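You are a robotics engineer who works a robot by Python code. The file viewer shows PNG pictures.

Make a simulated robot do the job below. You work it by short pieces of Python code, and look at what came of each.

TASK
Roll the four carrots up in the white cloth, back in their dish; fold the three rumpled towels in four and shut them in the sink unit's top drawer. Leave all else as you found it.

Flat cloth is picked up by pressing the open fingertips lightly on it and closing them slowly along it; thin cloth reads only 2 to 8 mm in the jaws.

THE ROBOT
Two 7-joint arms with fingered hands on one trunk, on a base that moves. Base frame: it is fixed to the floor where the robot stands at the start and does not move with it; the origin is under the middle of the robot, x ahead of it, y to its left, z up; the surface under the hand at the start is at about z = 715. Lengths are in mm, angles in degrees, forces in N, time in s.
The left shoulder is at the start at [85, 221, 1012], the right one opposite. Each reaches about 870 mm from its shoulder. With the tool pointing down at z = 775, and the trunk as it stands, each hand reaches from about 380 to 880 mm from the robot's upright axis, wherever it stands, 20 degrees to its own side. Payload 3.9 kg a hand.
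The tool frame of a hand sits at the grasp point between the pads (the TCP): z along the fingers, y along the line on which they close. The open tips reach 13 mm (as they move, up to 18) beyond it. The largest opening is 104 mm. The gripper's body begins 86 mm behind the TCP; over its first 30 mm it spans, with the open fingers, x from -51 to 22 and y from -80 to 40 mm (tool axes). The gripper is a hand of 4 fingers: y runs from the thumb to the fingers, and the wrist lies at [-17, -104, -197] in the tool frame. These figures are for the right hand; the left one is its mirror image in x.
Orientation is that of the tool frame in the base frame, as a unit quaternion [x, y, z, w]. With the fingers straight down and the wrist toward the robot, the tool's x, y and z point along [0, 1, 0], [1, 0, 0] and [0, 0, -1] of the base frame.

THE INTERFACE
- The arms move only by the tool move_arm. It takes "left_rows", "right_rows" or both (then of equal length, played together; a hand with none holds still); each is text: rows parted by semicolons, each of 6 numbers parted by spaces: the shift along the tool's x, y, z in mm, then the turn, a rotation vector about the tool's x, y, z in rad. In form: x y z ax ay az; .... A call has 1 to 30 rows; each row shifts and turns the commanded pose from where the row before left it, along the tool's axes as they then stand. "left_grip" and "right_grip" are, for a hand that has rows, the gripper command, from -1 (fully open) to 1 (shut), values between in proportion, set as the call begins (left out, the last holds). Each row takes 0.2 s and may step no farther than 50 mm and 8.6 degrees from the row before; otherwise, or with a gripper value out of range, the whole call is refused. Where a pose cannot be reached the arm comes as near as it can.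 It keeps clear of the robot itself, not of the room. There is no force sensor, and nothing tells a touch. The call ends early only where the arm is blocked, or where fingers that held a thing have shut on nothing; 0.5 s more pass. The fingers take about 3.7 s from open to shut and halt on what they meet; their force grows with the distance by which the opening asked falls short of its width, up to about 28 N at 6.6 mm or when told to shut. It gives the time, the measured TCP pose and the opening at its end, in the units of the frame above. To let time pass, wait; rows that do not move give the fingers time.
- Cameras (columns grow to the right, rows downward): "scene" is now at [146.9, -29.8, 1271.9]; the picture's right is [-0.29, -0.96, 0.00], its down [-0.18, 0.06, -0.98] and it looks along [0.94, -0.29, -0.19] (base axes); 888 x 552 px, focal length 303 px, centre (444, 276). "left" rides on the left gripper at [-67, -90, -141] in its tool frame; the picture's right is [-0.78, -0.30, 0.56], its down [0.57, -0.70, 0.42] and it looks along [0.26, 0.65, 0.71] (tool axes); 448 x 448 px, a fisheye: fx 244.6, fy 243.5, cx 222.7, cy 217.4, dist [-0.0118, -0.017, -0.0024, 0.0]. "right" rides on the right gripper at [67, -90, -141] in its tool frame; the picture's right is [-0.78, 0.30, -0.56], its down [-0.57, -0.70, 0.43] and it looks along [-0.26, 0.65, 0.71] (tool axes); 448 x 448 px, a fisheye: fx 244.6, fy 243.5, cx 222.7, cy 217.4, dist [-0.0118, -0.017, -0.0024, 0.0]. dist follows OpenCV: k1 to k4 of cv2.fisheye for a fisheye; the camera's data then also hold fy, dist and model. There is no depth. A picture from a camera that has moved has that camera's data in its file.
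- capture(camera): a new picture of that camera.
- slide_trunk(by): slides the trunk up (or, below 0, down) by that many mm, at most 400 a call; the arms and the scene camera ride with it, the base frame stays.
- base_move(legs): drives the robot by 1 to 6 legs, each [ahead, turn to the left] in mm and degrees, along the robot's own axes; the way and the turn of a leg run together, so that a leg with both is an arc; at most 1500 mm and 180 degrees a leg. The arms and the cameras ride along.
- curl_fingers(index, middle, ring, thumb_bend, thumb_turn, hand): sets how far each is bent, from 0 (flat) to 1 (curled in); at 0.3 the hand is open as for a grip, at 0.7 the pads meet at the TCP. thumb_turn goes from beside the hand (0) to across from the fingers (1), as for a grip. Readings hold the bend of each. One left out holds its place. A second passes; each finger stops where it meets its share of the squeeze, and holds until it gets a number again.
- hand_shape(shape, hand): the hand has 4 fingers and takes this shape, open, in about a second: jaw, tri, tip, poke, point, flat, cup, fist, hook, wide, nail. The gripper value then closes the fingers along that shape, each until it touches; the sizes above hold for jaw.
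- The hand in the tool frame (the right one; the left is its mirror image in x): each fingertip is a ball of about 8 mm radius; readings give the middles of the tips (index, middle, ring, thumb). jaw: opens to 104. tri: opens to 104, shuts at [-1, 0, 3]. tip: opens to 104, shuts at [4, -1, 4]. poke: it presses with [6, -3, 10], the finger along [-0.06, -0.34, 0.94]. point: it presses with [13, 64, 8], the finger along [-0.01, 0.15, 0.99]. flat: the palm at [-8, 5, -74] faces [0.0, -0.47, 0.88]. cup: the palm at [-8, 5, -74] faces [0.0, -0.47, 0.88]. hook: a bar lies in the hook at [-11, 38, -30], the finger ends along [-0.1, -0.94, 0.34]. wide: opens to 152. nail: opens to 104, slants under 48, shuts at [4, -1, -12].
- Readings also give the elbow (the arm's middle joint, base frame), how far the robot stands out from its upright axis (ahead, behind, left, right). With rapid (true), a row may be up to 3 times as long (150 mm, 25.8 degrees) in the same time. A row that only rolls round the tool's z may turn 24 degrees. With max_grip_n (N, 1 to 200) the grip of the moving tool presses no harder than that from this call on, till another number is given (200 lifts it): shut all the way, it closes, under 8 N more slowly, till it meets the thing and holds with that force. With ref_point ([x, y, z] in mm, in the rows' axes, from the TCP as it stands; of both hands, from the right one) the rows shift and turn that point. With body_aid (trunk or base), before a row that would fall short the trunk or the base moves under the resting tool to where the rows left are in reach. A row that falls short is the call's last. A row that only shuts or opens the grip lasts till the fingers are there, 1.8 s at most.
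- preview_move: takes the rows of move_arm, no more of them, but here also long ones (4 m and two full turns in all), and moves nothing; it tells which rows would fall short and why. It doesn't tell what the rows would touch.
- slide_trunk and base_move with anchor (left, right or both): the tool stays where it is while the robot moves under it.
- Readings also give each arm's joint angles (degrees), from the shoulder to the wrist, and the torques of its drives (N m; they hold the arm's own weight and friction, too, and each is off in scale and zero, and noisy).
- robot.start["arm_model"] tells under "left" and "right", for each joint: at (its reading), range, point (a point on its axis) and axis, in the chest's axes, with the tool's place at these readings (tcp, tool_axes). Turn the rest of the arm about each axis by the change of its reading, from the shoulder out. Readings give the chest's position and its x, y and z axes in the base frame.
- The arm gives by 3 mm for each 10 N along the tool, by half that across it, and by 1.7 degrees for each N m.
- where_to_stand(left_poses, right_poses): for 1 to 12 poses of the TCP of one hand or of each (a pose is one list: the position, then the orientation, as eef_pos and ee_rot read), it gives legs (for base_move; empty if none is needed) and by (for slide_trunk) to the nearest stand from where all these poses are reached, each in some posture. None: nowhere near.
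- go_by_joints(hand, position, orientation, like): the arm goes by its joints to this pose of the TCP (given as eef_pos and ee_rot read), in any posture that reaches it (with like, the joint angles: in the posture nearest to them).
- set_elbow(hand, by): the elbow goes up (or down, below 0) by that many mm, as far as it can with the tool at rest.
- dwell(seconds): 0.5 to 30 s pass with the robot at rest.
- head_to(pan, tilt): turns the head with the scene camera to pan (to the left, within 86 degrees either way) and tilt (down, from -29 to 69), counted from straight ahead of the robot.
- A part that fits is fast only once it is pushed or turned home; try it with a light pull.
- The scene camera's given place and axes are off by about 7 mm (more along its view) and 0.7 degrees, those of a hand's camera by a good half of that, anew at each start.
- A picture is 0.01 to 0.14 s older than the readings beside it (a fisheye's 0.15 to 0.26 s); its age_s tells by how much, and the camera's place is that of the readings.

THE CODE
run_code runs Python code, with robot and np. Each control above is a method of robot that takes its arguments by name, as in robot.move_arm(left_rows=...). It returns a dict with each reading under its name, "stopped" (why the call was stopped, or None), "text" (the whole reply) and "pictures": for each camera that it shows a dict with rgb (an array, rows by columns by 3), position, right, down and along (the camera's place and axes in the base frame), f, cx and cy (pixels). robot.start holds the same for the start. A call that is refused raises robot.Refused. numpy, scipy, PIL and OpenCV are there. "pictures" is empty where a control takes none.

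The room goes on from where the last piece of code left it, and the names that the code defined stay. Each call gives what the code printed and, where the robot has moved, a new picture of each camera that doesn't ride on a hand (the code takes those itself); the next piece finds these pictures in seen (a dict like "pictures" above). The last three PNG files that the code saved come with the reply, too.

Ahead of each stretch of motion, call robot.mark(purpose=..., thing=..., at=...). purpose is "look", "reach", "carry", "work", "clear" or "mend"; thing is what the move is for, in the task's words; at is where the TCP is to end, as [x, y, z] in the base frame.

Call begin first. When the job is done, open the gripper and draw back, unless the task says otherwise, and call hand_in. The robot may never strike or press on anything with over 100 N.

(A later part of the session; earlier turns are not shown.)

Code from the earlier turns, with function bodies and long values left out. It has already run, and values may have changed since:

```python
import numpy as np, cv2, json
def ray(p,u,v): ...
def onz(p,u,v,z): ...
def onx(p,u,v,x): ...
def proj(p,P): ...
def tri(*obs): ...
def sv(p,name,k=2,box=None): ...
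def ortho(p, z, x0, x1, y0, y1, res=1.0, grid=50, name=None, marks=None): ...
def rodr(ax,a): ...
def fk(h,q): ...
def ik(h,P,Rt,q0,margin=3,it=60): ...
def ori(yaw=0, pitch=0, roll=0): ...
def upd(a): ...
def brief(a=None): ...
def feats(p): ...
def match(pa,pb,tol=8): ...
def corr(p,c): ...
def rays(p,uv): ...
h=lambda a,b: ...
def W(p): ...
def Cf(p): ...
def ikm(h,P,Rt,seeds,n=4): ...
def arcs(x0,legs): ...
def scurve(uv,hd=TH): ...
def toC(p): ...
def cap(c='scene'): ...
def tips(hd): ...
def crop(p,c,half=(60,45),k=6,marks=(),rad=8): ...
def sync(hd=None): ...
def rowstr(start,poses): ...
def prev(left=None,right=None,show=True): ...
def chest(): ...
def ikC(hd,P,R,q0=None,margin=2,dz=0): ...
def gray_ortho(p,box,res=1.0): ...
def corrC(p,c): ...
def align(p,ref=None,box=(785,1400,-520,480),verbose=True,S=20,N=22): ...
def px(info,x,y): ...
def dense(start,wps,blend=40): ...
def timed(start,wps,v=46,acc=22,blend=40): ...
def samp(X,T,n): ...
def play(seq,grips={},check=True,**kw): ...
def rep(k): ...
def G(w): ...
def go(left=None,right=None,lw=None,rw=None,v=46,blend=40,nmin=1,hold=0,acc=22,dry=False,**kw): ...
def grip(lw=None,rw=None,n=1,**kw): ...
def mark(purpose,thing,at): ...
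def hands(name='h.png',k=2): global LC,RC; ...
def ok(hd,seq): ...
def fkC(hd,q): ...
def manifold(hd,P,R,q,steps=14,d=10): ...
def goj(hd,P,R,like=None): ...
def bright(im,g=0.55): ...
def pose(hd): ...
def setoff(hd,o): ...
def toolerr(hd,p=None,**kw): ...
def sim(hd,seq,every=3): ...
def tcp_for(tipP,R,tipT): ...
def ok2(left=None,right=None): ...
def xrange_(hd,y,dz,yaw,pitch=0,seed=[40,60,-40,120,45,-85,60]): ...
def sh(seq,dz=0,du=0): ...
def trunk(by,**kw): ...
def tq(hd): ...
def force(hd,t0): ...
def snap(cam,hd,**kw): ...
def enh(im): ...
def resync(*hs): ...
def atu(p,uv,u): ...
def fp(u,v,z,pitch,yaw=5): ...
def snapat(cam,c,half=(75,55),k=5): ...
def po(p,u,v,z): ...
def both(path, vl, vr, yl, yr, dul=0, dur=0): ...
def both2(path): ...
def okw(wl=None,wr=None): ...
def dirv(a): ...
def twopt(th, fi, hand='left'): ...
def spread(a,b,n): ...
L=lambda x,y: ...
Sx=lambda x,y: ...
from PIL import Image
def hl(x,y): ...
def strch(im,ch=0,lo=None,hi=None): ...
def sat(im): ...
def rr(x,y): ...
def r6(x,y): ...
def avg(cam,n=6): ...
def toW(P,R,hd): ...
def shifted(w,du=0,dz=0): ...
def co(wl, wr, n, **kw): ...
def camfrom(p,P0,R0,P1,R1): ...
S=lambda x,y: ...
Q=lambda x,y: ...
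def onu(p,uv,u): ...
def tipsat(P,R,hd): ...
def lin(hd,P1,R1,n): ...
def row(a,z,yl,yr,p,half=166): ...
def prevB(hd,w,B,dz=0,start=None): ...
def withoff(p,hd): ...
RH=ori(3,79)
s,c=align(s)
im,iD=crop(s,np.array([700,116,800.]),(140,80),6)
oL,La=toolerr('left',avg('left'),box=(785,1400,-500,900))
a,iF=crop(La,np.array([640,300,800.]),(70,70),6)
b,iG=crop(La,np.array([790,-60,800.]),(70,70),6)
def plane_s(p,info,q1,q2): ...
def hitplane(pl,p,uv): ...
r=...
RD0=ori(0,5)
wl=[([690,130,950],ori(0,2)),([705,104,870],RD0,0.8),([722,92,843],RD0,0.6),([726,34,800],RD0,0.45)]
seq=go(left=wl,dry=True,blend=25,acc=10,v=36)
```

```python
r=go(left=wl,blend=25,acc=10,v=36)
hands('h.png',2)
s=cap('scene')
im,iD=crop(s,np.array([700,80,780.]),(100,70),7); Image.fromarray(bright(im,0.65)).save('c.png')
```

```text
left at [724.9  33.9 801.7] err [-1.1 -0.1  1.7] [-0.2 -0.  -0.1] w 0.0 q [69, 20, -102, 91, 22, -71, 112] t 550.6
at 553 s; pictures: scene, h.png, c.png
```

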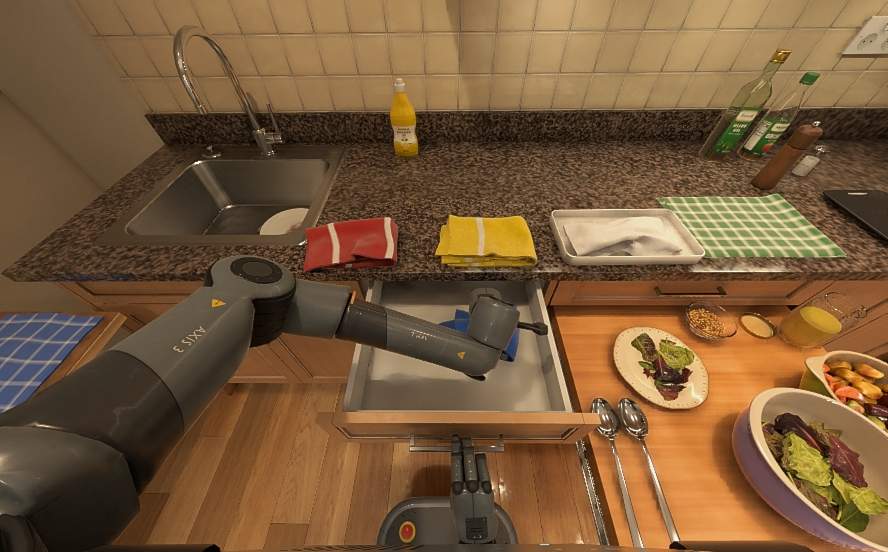

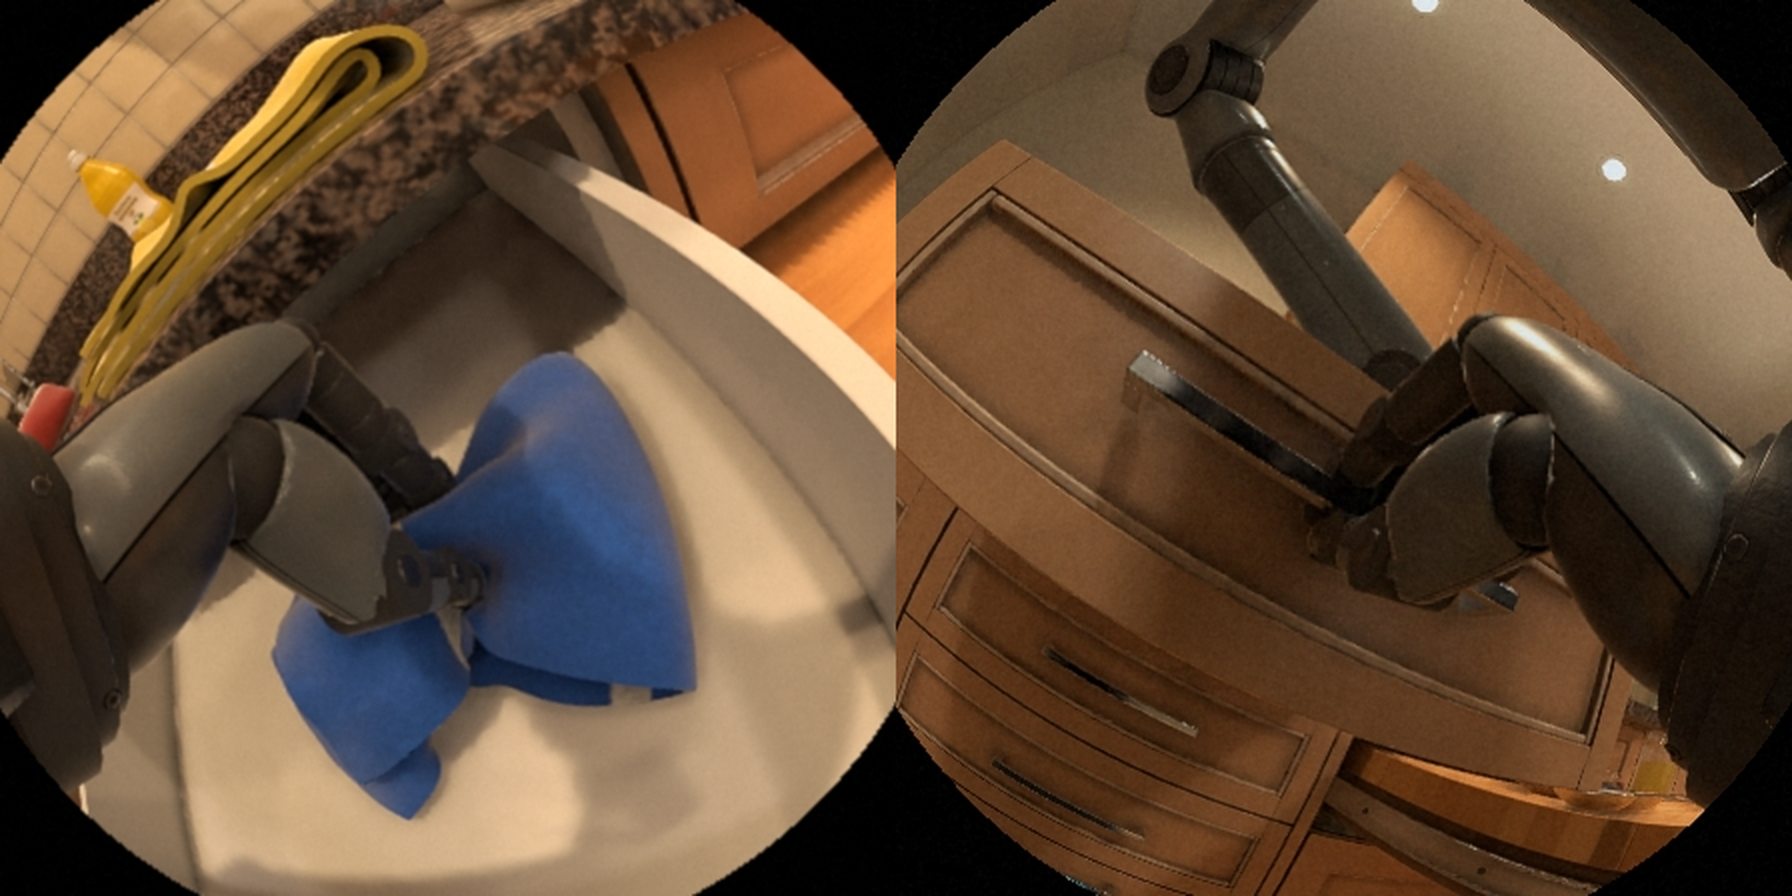

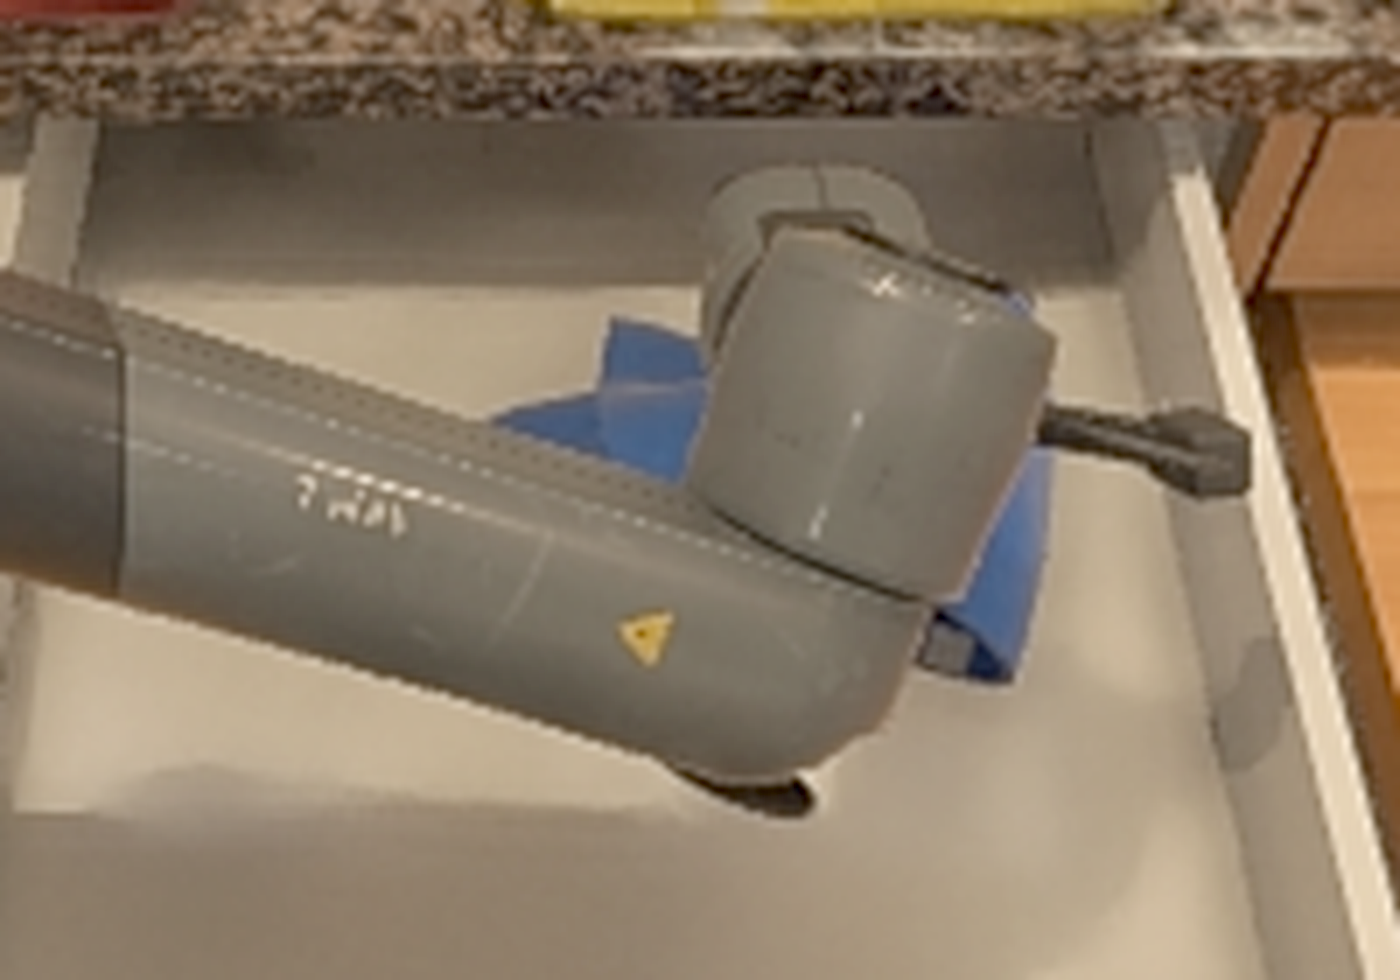

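```python
mark('carry','blue towel',[726,30,792])
Rr=ori(0,5,-28)
wl=[([725,50,822],Rr,0.6),([726,30,793],Rr,0.4)]
print(okw(wl))
r=go(left=wl,blend=8,acc=10,v=30)
hands('h.png',2)
s=cap('scene')
im,iD=crop(s,np.array([700,80,780.]),(100,70),7); Image.fromarray(bright(im,0.65)).save('c.png')
```

```text
OK
left at [725.5  30.5 798.8] err [-0.5  0.5  5.8] [ 0.1 -0.2 -0.2] w 0.0 q [56, 32, -96, 93, -3, -45, 130] t 557.2
at 557 s; pictures: scene, h.png, c.png
```

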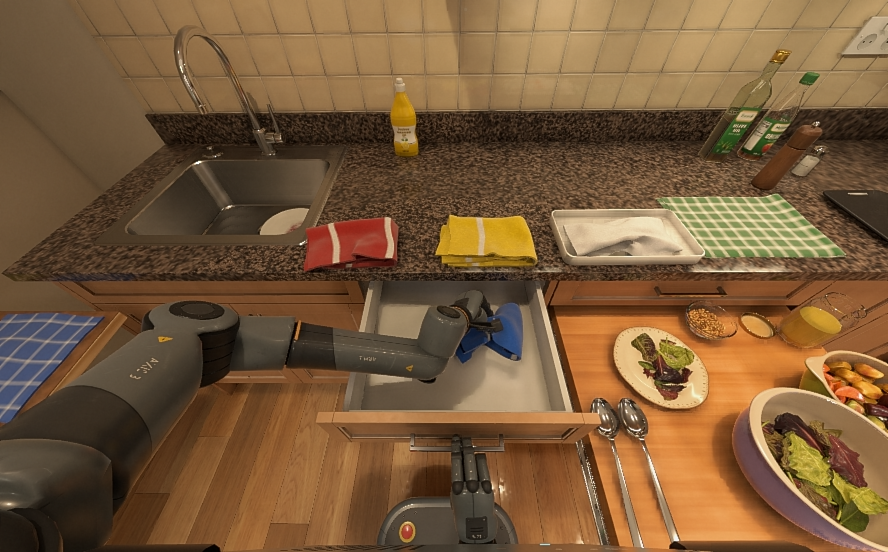

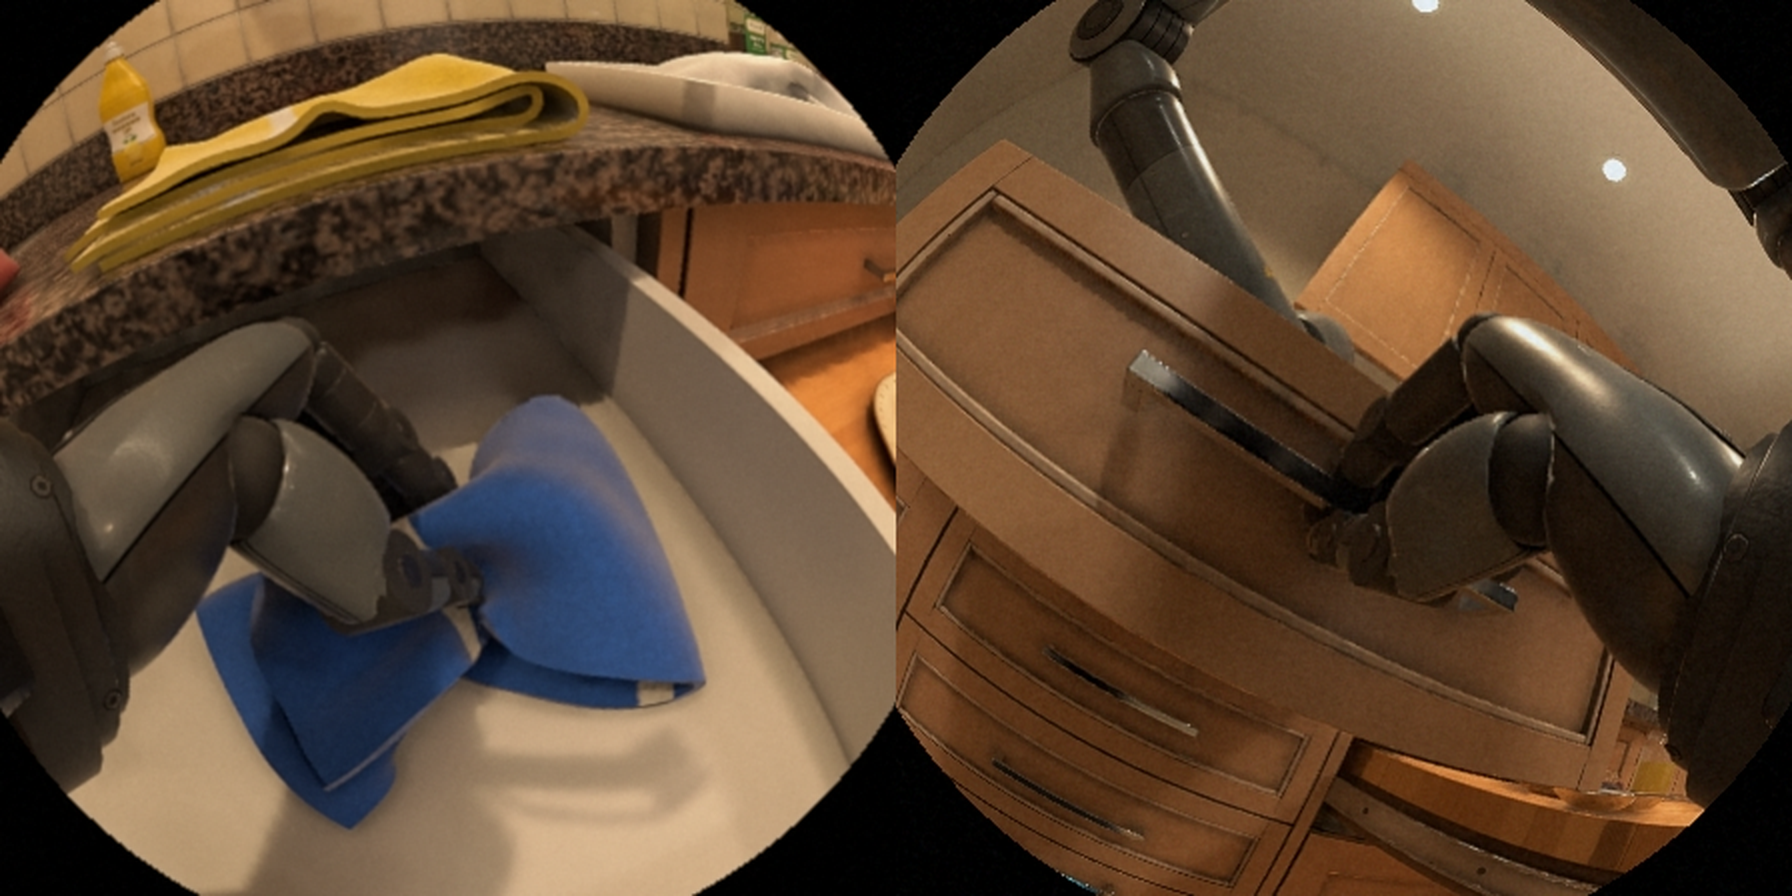

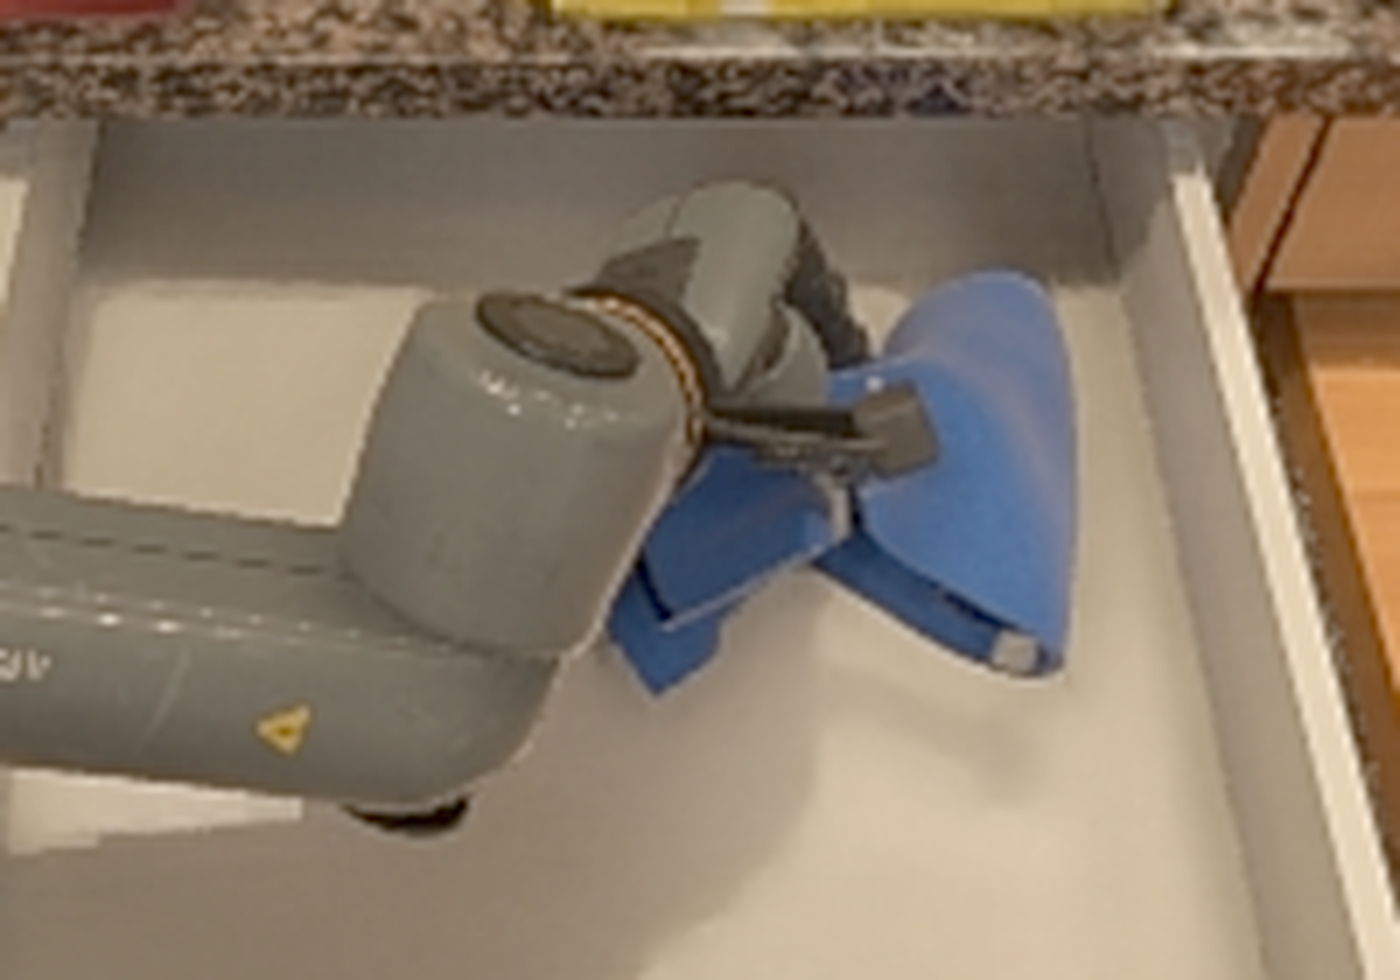

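```python
mark('clear','blue towel',[700,40,880])
r=go(left=[([724,32,811],ori(0,4,-12))],v=14,nmin=3)
r=go(left=[([720,32,813],ori(0,3,-10))],lw=72,nmin=12)
hands('h.png',2)
s=cap('scene')
im,iD=crop(s,np.array([700,80,780.]),(100,70),7); Image.fromarray(bright(im,0.65)).save('c.png')
```

```text
left at [722.8  32.4 812.2] err [-1.2  0.4  1.2] [-0.1 -0.1 -0.1] w 0.0 q [65, 27, -99, 97, 15, -62, 118] t 559.3
left at [719.1  31.9 813.9] err [-0.9 -0.1  0.9] [-0.1 -0.1  0.2] w 70.4 q [67, 26, -100, 97, 18, -64, 117] t 562.2
at 562 s; pictures: scene, h.png, c.png
```

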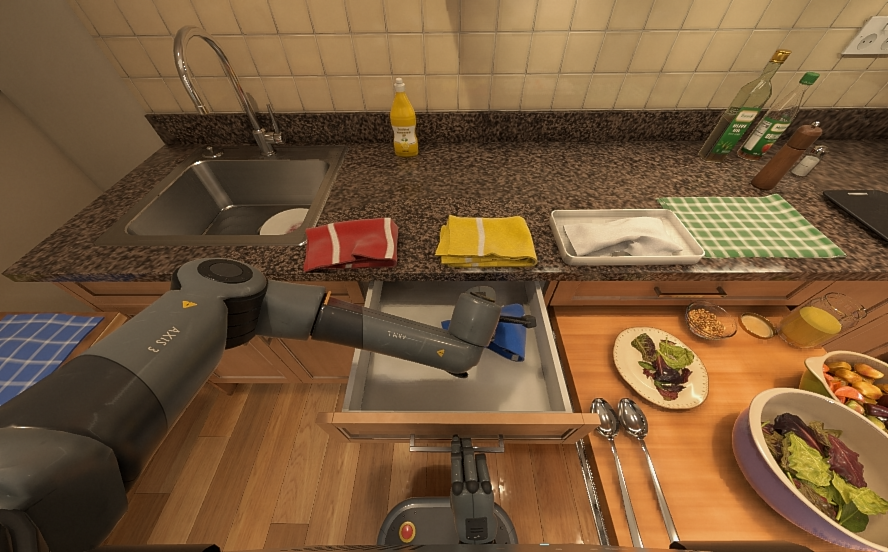

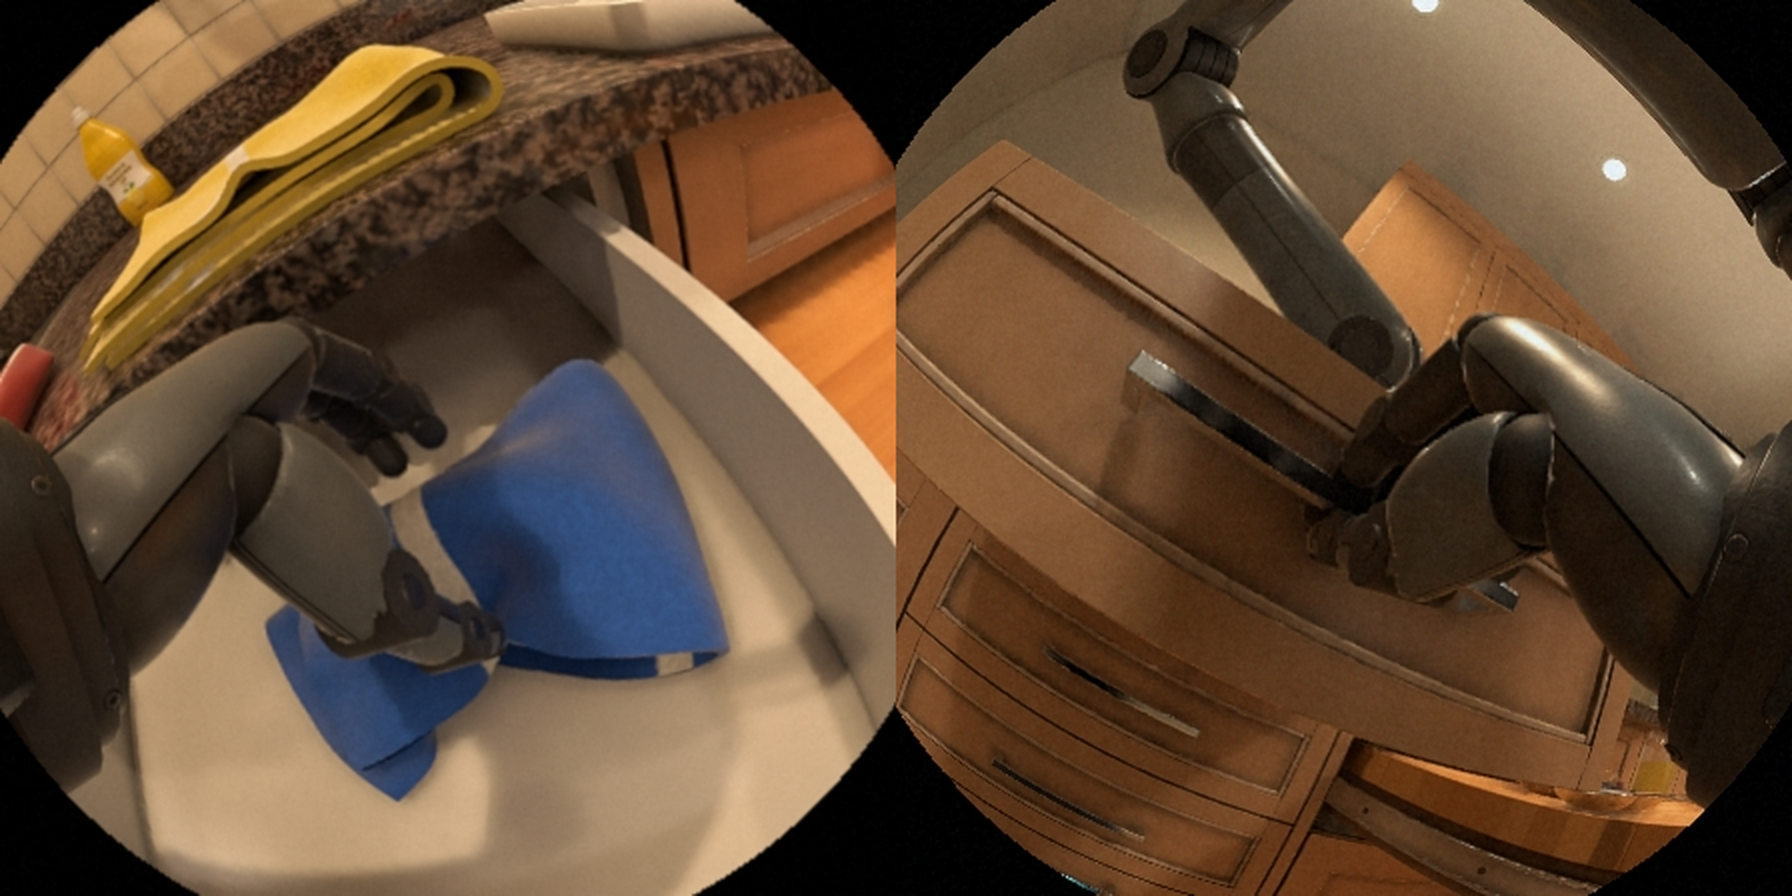

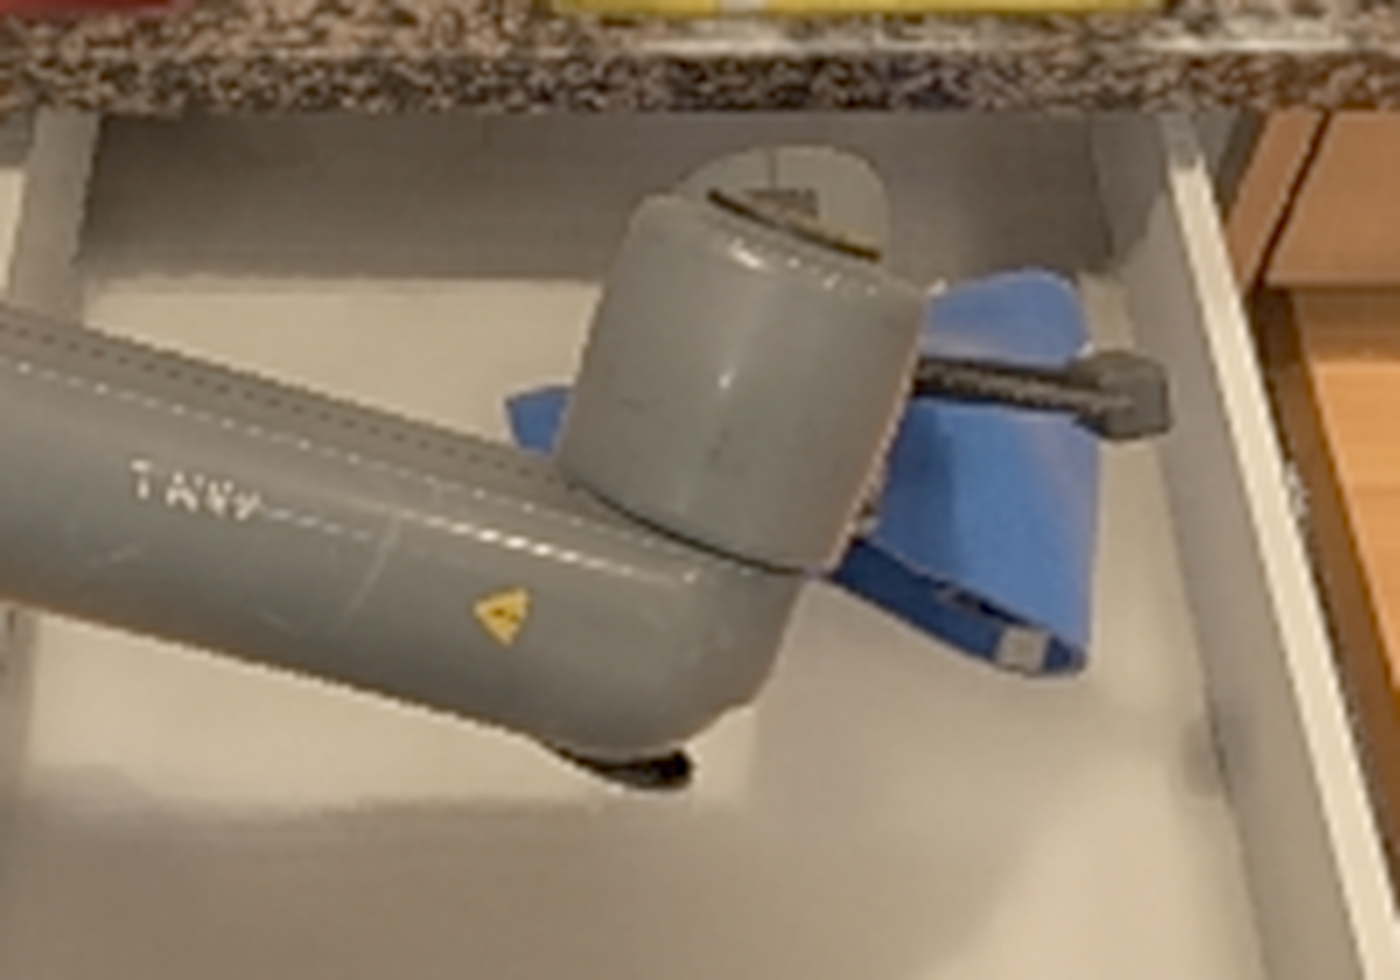

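```python
r=go(left=[([700,36,845],ori(0,3,-8),0.6),([690,120,930],ori(0,0,-8)),([690,190,950],ori(-15,0,-8))],blend=20)
hands('h.png',2)
s=avg('scene'); s,c=align(s)
im,iD=crop(s,np.array([720,50,770.]),(60,45),12); Image.fromarray(bright(im,0.55)).save('c.png')
```

```text
left at [688.  189.8 951.5] err [-2.  -0.2  1.5] [-0.  -0.2 -0.2] w 70.4 q [74, 70, -94, 133, 33, -51, 90] t 564.3
n 325 med 0.04 c [-0.01 -0.01 -0.   -1.18  0.07 -0.18]
at 564 s; pictures: scene, h.png, c.png
```

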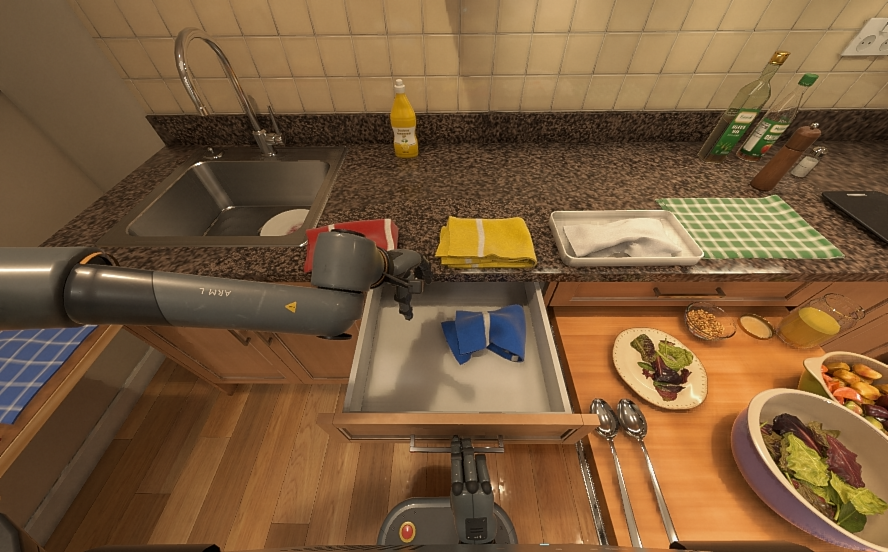

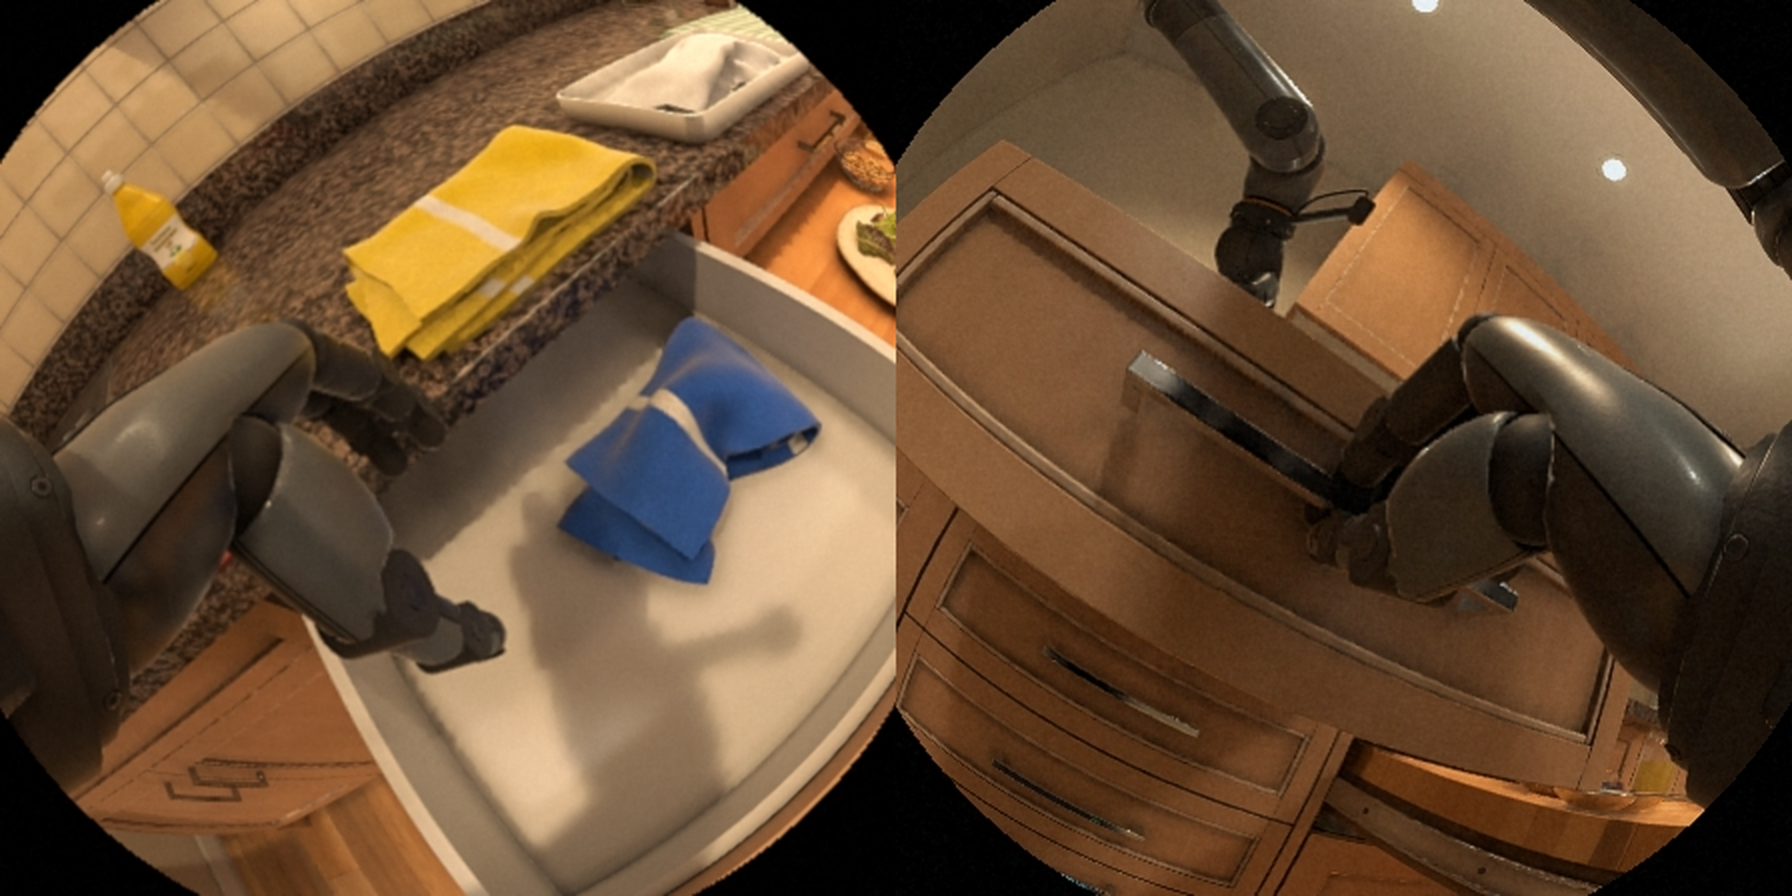

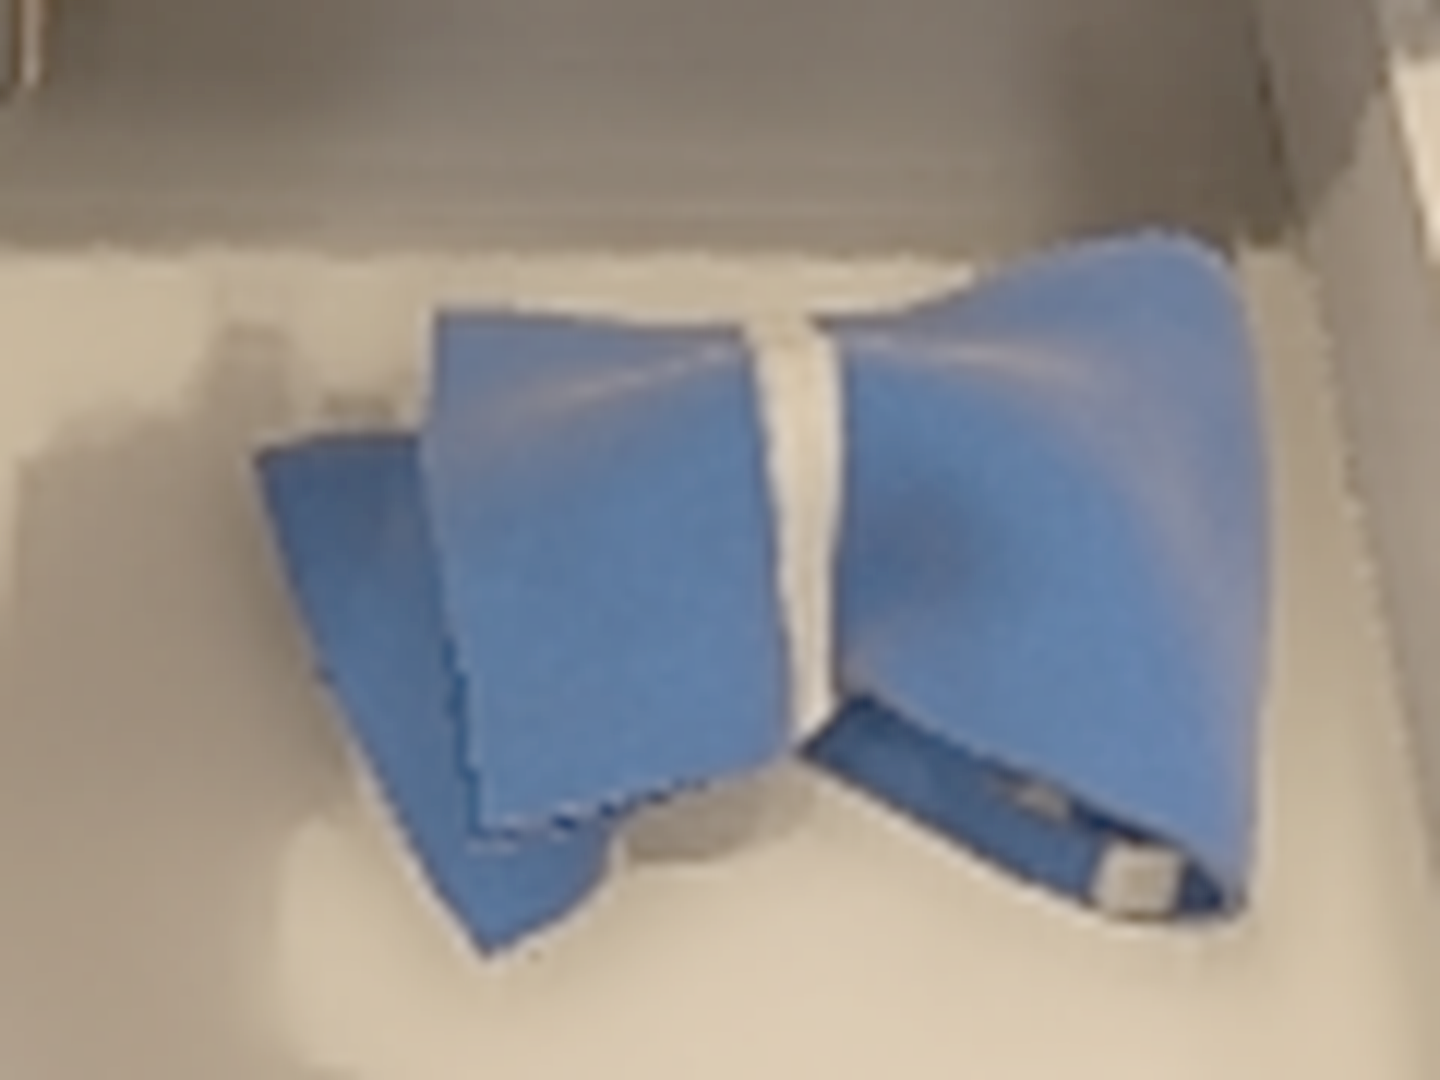

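```python
oL,La=toolerr('left',avg('left'),box=(785,1400,-500,900))
a,iF=crop(La,np.array([715,40,775.]),(85,85),6); Image.fromarray(bright(a,0.6)).save('c.png')
for nm,q,l in [('fold near',(1245,905),(820,428)),('top far left',(437,312),(567,462)),('top near left',(480,828),(692,558)),('under near left',(487,957),(708,584)),('under far left',(252,455),(558,524)),('stripe near',(815,725),(724,468)),('stripe far',(790,330),(645,400))]:
    print(nm,tri((s,*px(iD,*q)),(La,*hl(*l))))
```

```text
n 36 med 0.08 c [-0.64  0.6   0.06 -7.36 -2.41 -2.52]
left camera says TCP shift [-9.  -4.  -3.8] OFF [-7.5 -4.  -3.8]
fold near (array([637.4, -39.3, 780.1]), [0.1, 0.1])
top far left (array([770. , 109.7, 782.2]), [0.1, 0.1])
top near left (array([647.5, 103.5, 792.8]), [1.2, 1.2])
under near left (array([631. , 103. , 771.2]), [0.0, 0.0])
under far left (array([739.8, 147.8, 775.3]), [1.1, 1.1])
stripe near (array([676.2,  37. , 779.9]), [1.6, 1.6])
stripe far (array([752.7,  38.5, 799.8]), [0.7, 0.7])
at 564 s; pictures: c.png
```

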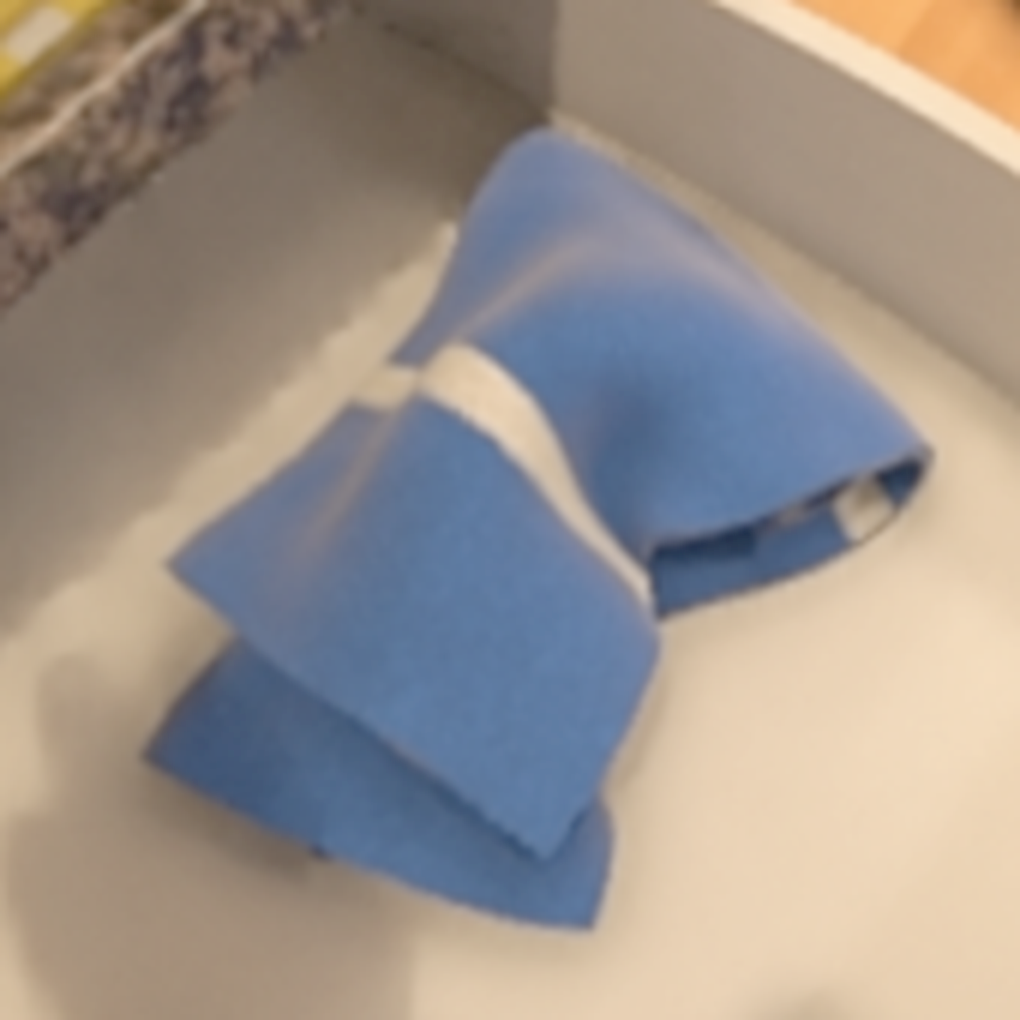

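```python
import inspect
print(pose('left'), pose('right'))
from PIL import Image
p=cap('scene')
Image.fromarray(p['rgb']).resize((1776,1104),Image.LANCZOS).save('s.png')
hands('h.png',2)
```

```text
(array([688.03142345, 189.7557457 , 951.5       ]), array([[ 0.26059658,  0.9648939 , -0.03269826],
       [ 0.95547654, -0.26261223, -0.13453398],
       [-0.13839798,  0.00381668, -0.99036934]])) (array([470.40014932, 110.41127777, 798.2       ]), array([[-0.05410787,  0.1923007 ,  0.97984324],
       [ 0.99851064,  0.00355222,  0.05444155],
       [ 0.00698853,  0.98132962, -0.1922065 ]]))
at 564 s; pictures: s.png, h.png
```

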